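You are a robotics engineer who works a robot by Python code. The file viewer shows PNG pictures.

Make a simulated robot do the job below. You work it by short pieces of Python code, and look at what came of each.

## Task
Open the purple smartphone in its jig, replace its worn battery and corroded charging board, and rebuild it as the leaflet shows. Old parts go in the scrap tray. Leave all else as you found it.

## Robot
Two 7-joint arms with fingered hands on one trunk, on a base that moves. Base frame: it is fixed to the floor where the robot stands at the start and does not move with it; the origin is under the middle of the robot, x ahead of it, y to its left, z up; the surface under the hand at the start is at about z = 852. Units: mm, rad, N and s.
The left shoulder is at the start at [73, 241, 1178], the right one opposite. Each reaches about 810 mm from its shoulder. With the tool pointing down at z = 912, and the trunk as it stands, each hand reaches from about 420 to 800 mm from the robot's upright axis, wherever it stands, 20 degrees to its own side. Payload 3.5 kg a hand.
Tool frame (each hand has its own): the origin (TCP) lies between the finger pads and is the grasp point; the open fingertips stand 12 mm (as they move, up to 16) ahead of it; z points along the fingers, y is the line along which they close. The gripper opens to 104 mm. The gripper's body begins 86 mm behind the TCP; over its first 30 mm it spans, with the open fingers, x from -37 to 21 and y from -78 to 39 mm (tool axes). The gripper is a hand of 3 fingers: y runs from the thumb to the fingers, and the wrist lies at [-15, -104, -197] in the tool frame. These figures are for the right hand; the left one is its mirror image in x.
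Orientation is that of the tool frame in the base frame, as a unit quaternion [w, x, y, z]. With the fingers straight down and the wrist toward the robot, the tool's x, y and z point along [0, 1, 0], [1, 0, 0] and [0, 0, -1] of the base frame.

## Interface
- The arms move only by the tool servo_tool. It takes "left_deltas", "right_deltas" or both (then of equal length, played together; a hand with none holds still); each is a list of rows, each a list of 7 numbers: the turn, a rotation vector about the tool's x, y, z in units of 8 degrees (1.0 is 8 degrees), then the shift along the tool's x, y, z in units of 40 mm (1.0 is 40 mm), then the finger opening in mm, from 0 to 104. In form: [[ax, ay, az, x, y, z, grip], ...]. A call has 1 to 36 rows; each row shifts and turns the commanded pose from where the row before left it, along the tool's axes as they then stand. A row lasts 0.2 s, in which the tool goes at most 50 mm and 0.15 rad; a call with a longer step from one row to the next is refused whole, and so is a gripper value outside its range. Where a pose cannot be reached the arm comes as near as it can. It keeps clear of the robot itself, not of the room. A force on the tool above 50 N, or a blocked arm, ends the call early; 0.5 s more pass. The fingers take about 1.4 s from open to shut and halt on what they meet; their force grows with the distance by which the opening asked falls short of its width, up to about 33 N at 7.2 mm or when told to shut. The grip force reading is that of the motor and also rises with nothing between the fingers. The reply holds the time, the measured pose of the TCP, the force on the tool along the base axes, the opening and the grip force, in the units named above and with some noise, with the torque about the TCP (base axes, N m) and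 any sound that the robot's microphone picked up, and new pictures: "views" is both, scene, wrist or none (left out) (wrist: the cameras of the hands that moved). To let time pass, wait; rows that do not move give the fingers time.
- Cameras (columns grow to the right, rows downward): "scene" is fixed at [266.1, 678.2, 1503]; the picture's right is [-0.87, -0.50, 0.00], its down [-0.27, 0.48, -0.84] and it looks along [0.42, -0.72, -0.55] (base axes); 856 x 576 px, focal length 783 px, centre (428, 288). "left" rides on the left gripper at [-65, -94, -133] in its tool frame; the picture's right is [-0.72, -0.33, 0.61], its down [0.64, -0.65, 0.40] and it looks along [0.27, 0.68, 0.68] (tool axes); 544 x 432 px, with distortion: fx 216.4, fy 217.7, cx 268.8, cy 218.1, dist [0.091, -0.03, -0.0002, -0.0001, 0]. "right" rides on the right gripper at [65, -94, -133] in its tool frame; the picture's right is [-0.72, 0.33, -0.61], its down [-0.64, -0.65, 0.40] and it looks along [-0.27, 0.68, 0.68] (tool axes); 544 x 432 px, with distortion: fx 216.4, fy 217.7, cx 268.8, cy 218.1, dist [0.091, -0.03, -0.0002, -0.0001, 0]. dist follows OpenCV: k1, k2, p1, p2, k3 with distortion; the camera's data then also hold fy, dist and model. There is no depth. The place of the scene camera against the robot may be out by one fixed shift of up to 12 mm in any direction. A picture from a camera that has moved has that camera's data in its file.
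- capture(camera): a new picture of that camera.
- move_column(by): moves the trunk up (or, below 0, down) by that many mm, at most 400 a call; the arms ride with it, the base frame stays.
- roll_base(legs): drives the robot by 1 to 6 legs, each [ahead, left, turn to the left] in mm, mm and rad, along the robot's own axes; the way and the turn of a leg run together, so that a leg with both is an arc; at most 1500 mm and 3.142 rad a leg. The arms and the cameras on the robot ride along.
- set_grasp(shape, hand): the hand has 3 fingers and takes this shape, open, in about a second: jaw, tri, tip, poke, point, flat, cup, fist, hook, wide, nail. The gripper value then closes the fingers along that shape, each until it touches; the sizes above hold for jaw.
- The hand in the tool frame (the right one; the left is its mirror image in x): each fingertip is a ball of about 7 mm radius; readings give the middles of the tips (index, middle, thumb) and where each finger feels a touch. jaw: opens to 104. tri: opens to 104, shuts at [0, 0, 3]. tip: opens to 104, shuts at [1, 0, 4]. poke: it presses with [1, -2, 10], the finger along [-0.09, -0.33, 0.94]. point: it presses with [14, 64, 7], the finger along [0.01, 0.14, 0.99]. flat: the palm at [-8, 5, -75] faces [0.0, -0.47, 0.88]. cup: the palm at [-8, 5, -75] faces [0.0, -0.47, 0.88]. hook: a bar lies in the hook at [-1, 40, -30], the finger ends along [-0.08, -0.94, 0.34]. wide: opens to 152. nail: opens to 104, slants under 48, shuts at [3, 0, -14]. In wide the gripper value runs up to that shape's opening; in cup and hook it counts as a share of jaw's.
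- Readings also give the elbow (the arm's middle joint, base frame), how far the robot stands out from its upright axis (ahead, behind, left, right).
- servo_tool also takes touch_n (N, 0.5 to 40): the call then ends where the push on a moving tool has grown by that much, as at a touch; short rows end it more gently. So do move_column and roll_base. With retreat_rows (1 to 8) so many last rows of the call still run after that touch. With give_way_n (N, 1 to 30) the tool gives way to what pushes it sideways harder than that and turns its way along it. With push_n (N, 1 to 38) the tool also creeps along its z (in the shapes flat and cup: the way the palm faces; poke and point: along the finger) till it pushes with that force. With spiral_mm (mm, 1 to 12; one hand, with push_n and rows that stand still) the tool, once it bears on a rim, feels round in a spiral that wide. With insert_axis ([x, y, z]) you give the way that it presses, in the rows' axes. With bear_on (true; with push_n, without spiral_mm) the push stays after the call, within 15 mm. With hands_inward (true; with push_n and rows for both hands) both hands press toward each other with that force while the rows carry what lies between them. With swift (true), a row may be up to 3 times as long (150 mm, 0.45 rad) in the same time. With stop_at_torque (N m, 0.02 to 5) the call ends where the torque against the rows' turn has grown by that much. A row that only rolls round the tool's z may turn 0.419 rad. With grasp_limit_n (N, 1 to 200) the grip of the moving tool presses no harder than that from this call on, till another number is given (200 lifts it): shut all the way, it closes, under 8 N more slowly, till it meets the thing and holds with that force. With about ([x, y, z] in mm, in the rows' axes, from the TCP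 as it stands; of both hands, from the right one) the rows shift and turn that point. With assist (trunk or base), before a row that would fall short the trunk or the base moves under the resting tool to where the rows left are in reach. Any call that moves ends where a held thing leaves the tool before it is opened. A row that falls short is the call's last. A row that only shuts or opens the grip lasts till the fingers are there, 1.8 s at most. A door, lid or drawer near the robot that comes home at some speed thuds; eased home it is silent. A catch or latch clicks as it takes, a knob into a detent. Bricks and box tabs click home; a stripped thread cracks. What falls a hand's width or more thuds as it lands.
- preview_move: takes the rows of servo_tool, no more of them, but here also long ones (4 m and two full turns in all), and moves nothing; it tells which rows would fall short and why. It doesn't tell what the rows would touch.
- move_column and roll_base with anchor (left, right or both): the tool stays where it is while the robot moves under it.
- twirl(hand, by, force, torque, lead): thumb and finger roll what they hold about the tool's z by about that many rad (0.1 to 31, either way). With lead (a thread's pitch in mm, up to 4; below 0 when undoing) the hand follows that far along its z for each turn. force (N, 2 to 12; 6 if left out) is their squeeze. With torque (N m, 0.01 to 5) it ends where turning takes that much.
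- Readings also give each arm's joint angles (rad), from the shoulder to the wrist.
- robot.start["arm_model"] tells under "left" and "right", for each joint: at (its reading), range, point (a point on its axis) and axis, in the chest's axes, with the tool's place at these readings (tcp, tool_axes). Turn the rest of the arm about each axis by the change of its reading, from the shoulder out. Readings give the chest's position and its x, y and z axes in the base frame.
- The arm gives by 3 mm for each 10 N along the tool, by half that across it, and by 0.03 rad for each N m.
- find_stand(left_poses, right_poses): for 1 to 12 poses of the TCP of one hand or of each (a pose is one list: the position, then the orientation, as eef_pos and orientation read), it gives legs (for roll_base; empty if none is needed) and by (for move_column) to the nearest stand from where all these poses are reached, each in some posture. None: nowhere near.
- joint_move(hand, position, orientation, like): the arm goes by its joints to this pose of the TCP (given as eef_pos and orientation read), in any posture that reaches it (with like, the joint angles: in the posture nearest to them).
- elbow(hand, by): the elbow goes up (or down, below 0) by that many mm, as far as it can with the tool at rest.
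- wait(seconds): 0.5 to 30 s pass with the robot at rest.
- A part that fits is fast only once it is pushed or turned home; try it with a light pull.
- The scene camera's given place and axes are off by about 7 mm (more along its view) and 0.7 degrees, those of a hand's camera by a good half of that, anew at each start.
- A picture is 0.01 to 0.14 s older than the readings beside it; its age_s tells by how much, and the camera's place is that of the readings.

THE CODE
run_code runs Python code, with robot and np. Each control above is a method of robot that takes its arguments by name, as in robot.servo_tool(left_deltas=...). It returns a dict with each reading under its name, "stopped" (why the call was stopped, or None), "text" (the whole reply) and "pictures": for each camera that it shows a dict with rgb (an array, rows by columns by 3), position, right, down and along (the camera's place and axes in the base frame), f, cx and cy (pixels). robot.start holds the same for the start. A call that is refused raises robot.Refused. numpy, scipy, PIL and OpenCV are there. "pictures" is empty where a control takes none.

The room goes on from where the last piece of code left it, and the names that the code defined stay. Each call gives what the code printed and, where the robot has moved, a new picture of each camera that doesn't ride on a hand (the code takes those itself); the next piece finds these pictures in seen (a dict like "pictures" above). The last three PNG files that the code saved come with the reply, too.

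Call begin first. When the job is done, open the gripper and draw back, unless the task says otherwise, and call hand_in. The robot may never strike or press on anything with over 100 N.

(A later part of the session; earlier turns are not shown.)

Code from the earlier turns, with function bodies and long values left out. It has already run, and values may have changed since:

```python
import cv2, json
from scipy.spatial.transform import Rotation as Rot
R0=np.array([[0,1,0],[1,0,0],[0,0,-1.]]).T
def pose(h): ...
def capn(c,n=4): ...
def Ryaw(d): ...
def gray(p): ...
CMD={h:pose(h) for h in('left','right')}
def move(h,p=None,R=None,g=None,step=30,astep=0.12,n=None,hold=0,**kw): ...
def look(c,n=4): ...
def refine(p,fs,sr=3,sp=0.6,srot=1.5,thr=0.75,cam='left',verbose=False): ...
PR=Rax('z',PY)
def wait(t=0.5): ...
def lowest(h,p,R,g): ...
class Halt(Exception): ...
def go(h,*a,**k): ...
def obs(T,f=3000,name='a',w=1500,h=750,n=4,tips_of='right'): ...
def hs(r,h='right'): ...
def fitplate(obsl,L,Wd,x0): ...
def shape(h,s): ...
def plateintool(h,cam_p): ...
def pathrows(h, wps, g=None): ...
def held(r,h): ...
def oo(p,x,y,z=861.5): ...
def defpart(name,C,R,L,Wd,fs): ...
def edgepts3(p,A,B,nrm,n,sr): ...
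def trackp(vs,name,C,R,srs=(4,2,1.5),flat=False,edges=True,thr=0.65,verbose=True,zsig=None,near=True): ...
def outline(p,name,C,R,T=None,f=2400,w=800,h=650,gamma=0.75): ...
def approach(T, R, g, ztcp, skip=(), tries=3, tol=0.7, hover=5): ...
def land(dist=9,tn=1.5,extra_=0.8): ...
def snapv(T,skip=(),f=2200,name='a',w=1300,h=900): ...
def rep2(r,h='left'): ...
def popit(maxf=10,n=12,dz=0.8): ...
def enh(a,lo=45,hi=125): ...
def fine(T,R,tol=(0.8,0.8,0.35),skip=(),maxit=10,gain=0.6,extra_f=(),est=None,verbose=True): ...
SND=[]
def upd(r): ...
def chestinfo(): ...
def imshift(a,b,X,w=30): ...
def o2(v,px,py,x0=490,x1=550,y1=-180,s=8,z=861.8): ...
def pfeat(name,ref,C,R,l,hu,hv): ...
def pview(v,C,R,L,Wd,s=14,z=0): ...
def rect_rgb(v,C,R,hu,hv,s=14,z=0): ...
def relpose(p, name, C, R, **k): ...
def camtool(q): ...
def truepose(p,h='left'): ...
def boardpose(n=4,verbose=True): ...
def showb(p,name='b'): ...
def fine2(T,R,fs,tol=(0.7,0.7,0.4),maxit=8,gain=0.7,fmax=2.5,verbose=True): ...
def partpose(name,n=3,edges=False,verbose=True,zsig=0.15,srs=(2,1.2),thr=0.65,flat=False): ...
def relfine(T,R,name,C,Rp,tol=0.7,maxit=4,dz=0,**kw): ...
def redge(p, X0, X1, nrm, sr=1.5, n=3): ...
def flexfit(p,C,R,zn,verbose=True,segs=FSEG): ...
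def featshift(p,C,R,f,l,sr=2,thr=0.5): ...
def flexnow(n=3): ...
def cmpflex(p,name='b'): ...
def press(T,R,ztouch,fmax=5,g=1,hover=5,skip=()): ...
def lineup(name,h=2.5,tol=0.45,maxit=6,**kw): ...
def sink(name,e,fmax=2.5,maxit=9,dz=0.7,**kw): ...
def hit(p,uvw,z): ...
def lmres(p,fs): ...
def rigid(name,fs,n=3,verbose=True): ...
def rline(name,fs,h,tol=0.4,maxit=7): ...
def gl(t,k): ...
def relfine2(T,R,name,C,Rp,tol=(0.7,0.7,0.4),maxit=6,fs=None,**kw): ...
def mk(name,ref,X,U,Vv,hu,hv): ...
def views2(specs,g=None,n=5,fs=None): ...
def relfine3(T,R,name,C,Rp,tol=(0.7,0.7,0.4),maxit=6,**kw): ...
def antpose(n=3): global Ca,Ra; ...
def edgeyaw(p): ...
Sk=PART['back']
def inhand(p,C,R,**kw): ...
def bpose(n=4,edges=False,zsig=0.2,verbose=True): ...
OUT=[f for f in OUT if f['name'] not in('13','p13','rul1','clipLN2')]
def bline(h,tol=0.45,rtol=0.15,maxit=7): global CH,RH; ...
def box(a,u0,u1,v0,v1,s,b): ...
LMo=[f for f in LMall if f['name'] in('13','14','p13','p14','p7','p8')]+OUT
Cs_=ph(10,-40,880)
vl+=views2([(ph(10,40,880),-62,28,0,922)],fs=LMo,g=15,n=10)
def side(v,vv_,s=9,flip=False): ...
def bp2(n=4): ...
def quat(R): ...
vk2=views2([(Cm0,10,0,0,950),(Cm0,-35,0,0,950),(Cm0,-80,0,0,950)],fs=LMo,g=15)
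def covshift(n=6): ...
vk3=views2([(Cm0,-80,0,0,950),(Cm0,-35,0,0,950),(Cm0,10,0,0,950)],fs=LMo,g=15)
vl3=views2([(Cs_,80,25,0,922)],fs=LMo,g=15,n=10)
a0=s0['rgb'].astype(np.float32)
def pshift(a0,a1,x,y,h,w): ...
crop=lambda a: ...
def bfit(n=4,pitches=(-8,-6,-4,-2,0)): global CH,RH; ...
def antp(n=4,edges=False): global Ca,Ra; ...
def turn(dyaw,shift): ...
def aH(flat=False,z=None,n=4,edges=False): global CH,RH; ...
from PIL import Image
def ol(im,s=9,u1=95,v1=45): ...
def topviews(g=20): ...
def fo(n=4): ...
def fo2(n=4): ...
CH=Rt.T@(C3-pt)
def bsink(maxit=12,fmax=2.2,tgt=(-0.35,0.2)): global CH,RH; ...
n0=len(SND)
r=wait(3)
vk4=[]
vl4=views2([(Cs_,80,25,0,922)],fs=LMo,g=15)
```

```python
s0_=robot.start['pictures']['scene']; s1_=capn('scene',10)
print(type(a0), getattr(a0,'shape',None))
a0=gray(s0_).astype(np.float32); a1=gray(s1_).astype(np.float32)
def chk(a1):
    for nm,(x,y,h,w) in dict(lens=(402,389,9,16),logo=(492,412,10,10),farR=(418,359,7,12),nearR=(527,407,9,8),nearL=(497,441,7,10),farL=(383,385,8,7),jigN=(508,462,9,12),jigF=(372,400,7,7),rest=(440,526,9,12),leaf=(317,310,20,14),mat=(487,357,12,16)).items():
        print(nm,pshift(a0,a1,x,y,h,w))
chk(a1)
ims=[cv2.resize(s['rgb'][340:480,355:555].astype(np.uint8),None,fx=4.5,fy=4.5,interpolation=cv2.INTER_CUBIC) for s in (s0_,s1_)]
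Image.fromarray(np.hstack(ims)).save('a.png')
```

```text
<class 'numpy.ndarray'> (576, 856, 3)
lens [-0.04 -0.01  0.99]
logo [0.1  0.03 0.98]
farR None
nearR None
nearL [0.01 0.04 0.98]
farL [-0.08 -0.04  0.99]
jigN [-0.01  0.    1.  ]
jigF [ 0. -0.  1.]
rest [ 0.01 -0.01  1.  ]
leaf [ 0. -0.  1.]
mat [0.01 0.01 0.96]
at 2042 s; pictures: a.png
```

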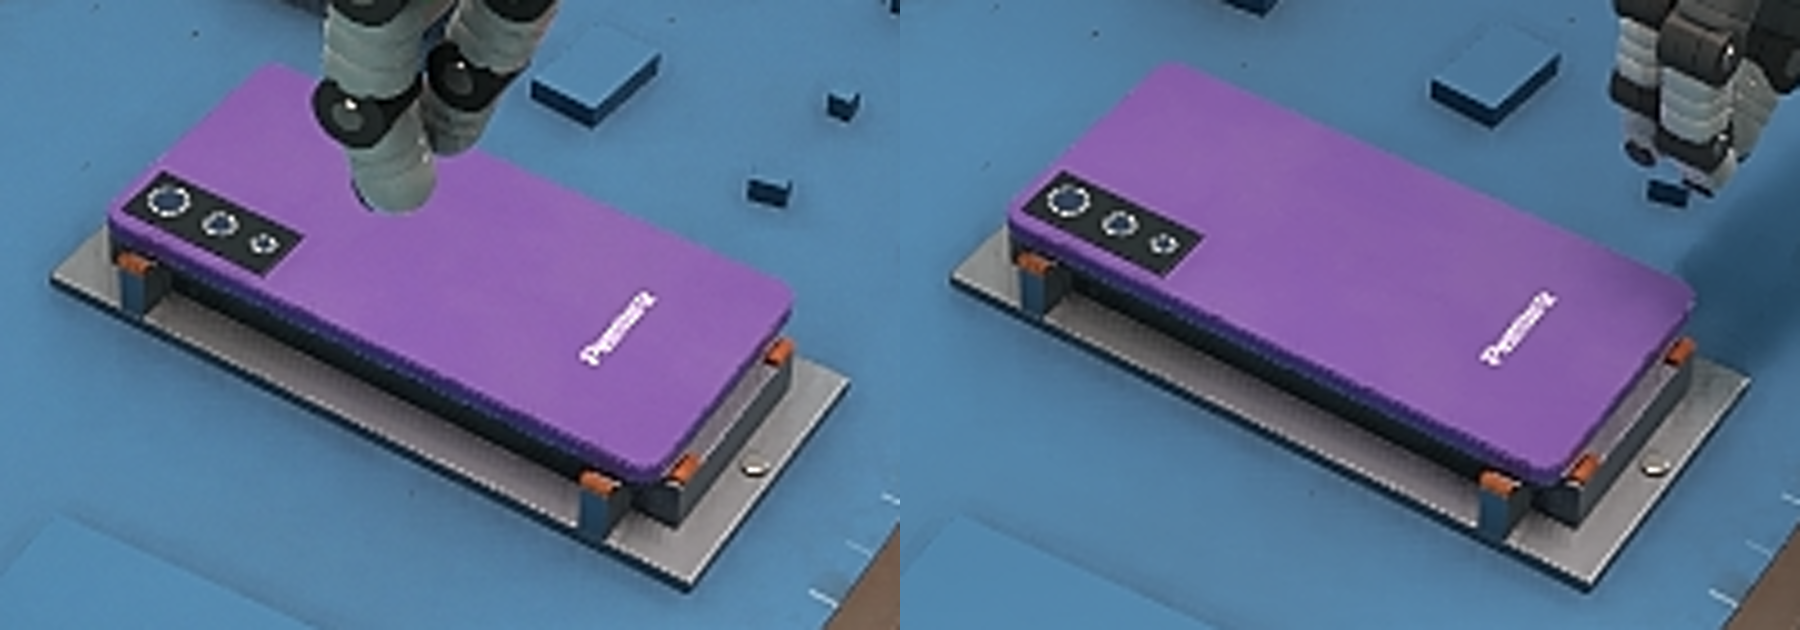

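```python
print(pose('left')[0], robot.start['left_eef_pos'] if 'left_eef_pos' in robot.start else [k for k in robot.start])
go('left',CMD['left'][0]+[0,0,90],step=20)
go('left',[520,120,1040],Ryaw(20),step=25,astep=0.1)
go('left',[470,330,1100],Ryaw(20),g=104,step=25,astep=0.1,hold=3)
r=wait(3)
s1_=capn('scene',10); a1=gray(s1_).astype(np.float32); chk(a1)
for nm,(x,y,h,w) in dict(farR=(414,358,5,7),nearR=(527,406,5,6),nearR2=(524,402,7,8)).items(): print(nm,pshift(a0,a1,x,y,h,w))
Image.fromarray(np.hstack([s0_['rgb'].astype(np.uint8),s1_['rgb'].astype(np.uint8)])).save('a.png')
d=np.abs(cv2.GaussianBlur(s0_['rgb'].astype(np.float32),(0,0),1)-cv2.GaussianBlur(s1_['rgb'].astype(np.float32),(0,0),1)).max(2)
Image.fromarray(cv2.resize(np.clip(d*5,0,255).astype(np.uint8),None,fx=1.6,fy=1.6)).save('b.png')
print(SND[-3:],pose('left')[0],pose('right')[0])
```

```text
[505.2  15.3 923. ] [431.7, 251.2, 1097.1]
lens [-0.04 -0.01  0.99]
logo [0.31 0.08 0.14]
farR None
nearR [-0.02 -0.01  0.97]
nearL None
farL [-0.01  0.01  0.91]
jigN [-0.1   0.12  0.84]
jigF [0.19 0.17 0.91]
rest [ 0.01 -0.01  1.  ]
leaf [-0.  0.  1.]
mat None
farR [-0.62 -1.23 -0.42]
nearR [-0.02  0.08  0.96]
nearR2 [-0.04 -0.2   0.86]
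[(1874.5, 'heard: pop'), (1941.7, 'heard: snap'), (2016.2, 'heard: snap')] [ 468.5  328.  1100.9] [ 477.3 -378.6 1130. ]
at 2052 s; pictures: scene, a.png, b.png
```

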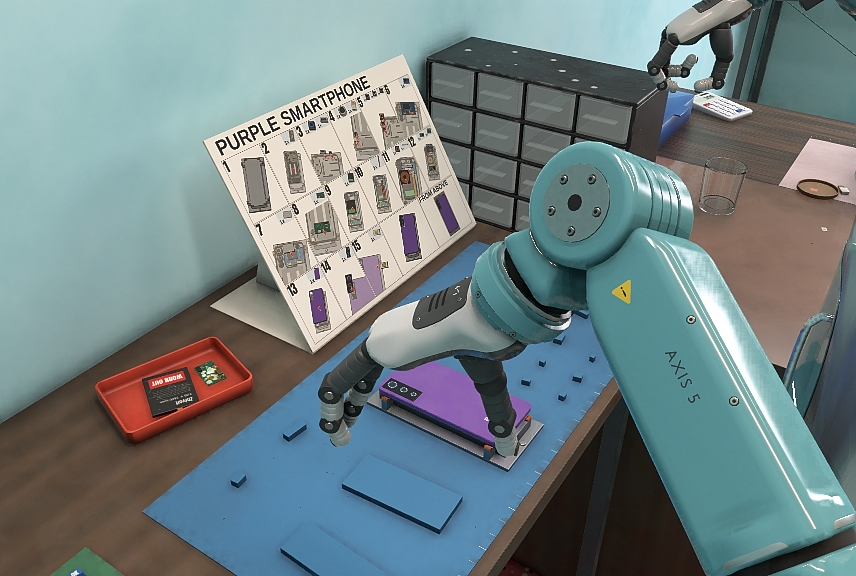

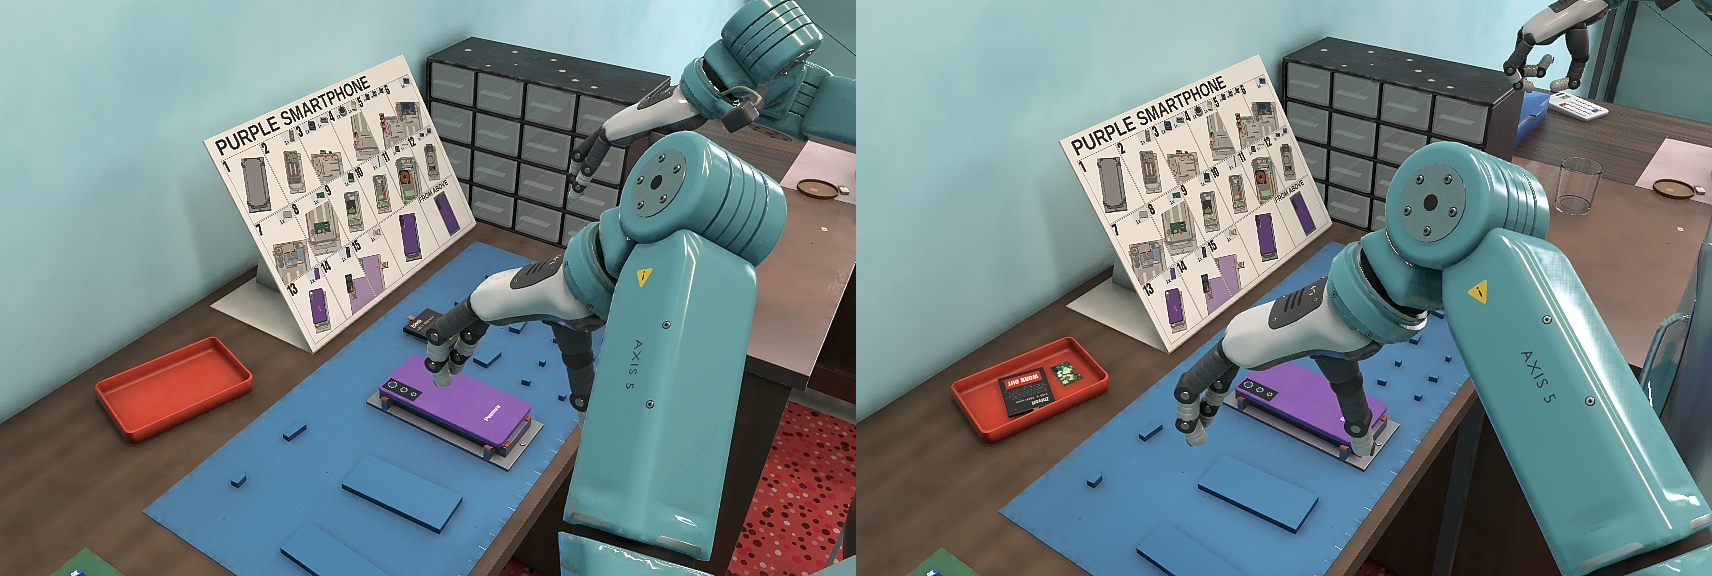

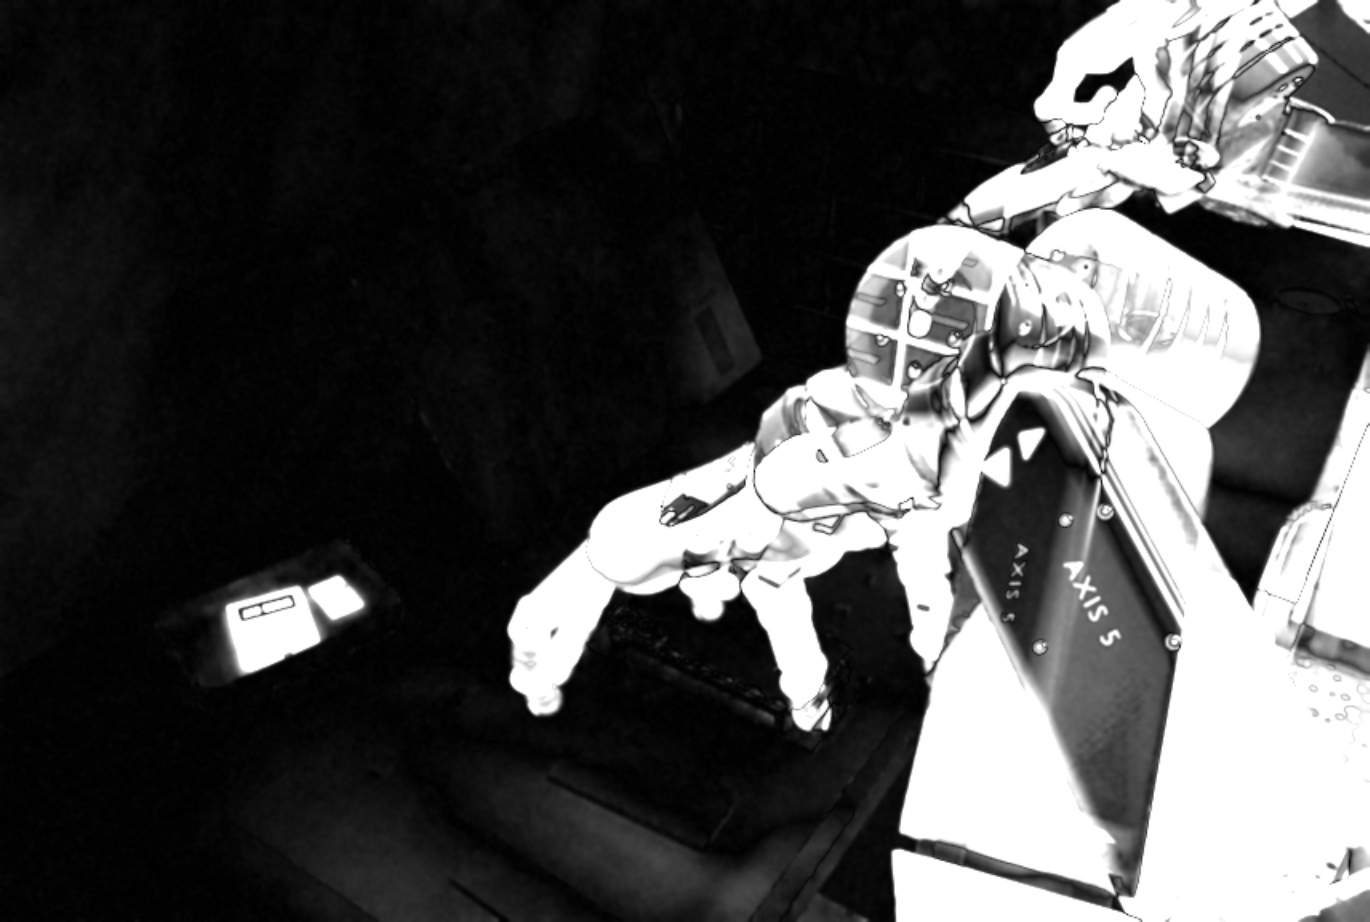

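```python
go('left',[480,90,1140],Ryaw(10),g=104,step=25,hold=2)
r=move('right',g=104,n=1,hold=3)
r=wait(3)
s1_=capn('scene',10); a1=gray(s1_).astype(np.float32); chk(a1)
for nm,(x,y,h,w) in dict(farR=(414,358,5,6),nearR=(527,406,5,6)).items(): print(nm,pshift(a0,a1,x,y,h,w))
ims=[cv2.resize(s['rgb'][340:480,355:555].astype(np.uint8),None,fx=4.5,fy=4.5,interpolation=cv2.INTER_CUBIC) for s in (s0_,s1_)]
Image.fromarray(np.hstack(ims)).save('a.png')
Image.fromarray(cv2.resize(s1_['rgb'][325:455,85:265].astype(np.uint8),None,fx=6,fy=6,interpolation=cv2.INTER_CUBIC)).save('b.png')
print(SND[-3:],pose('left')[0],pose('right')[0],r['left_finger_gap'],r['right_finger_gap'])
```

```text
lens [-0.04 -0.01  0.99]
logo [0.09 0.03 0.98]
farR None
nearR [-0.02 -0.02  0.97]
nearL [-0.02  0.03  0.98]
farL [-0.08 -0.03  0.99]
jigN [-0.03 -0.    0.98]
jigF [-0.01  0.    1.  ]
rest [0.01 0.   1.  ]
leaf [0. 0. 1.]
mat [ 0.   -0.    0.97]
farR [0.7  1.66 0.84]
nearR [0.01 0.03 0.96]
[(1874.5, 'heard: pop'), (1941.7, 'heard: snap'), (2016.2, 'heard: snap')] [ 478.3   89.7 1138.1] [ 477.3 -378.6 1130. ] 98.2 96.2
at 2065 s; pictures: scene, a.png, b.png
```

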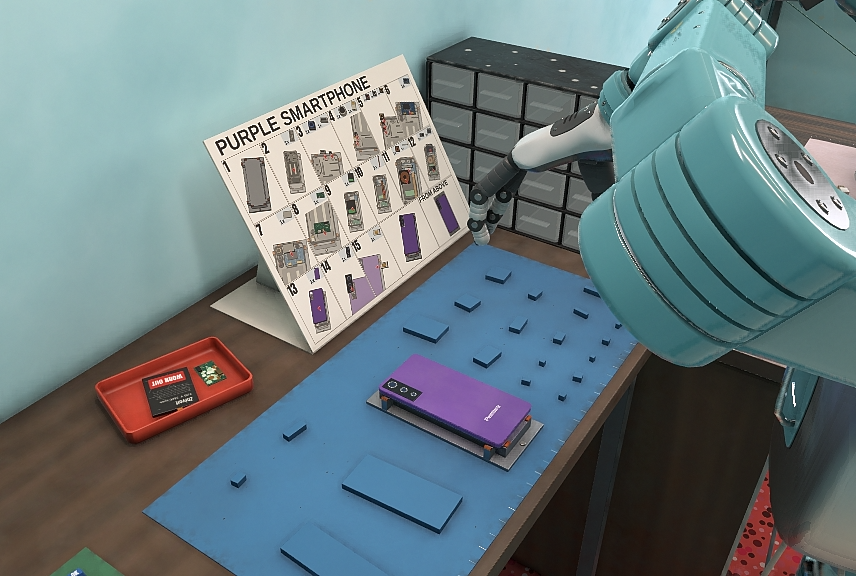

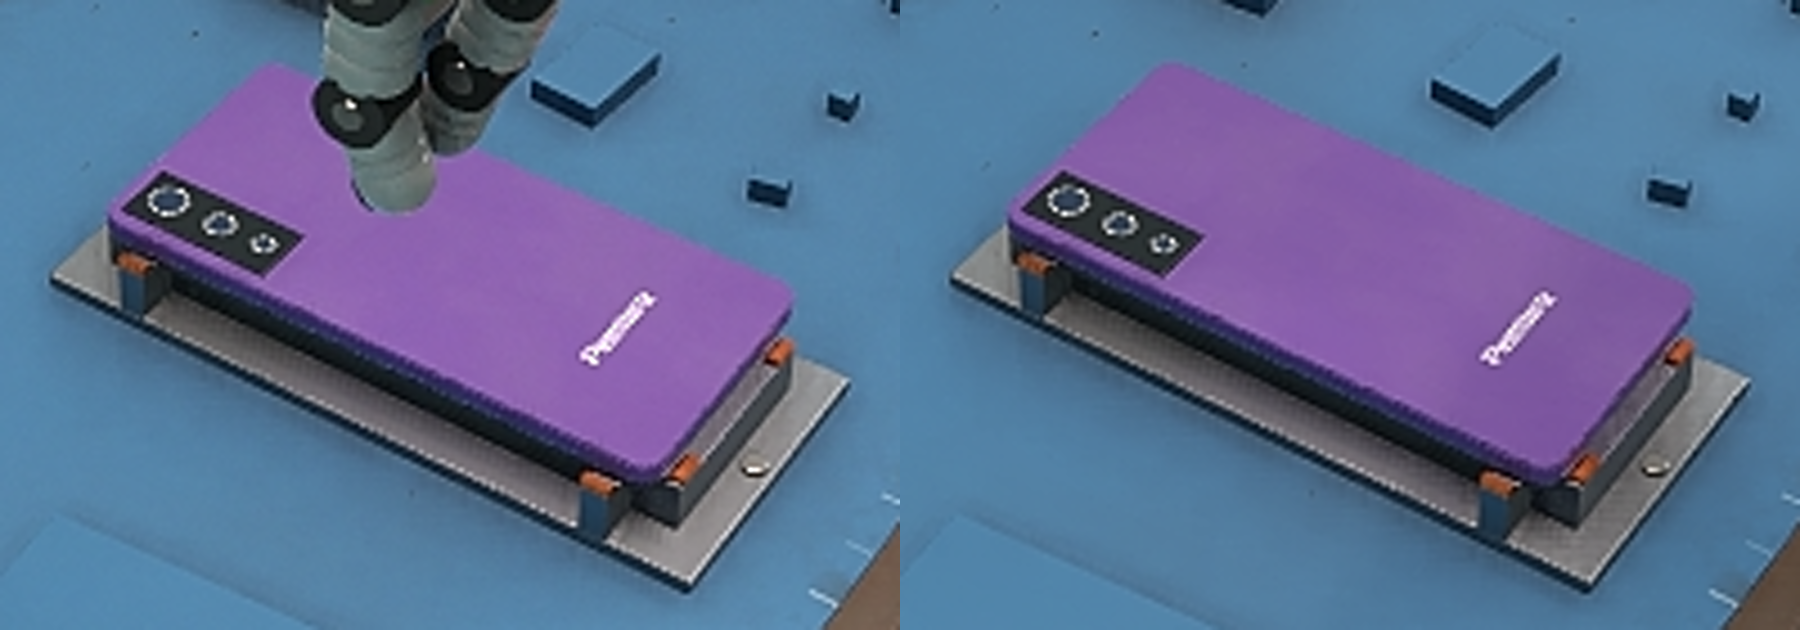

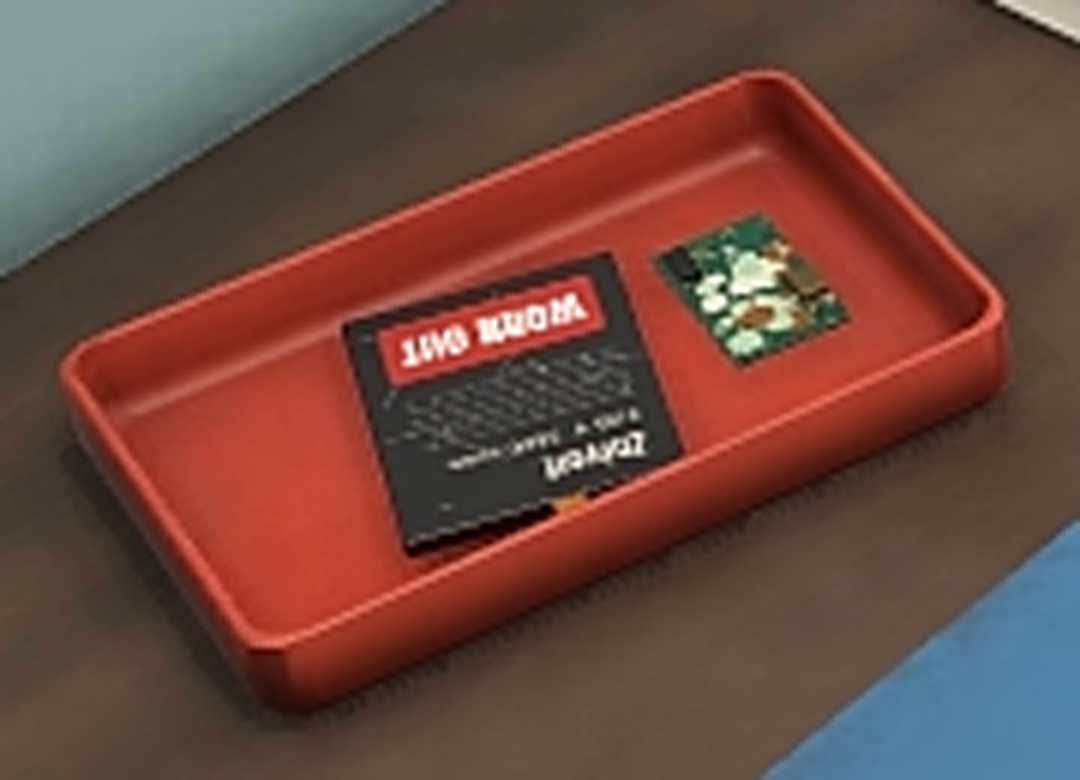

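```python
c0,c1=[(s['rgb'][...,0].astype(np.float32)-s['rgb'][...,1].astype(np.float32)) for s in (s0_,s1_)]
for nm,(x,y,h,w) in dict(farR=(413,358,6,7),nearR=(527,406,7,7),farL=(383,385,8,7),nearL=(497,441,7,10)).items(): print(nm,pshift(c0,c1,x,y,h,w))
r=wait(5); print(SND[-2:])
```

```text
farR [-0.3  -0.24  1.  ]
nearR [0.02 0.01 1.  ]
farL [-0.09  0.02  1.  ]
nearL [-0.11 -0.05  0.97]
[(1941.7, 'heard: snap'), (2016.2, 'heard: snap')]
at 2072 s; pictures: scene
```

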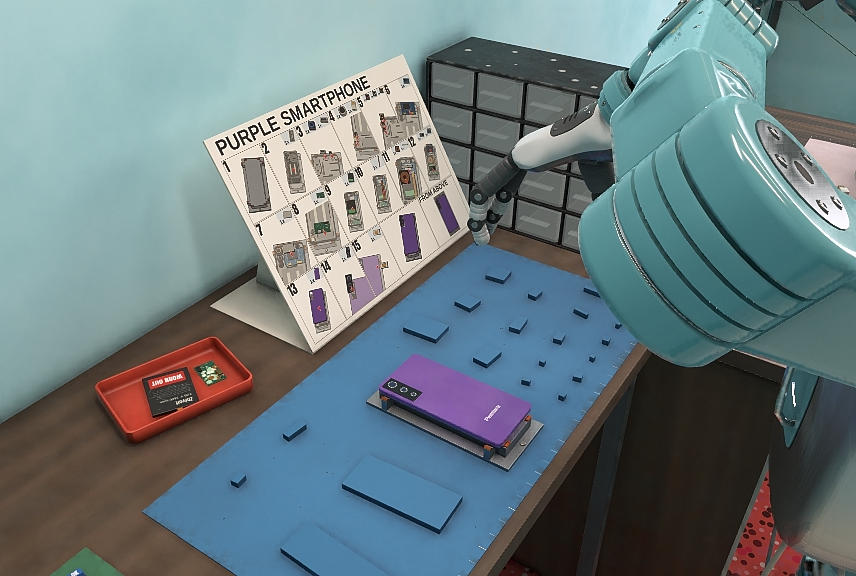

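Request:
hand_in()

```text
Handed in.
```

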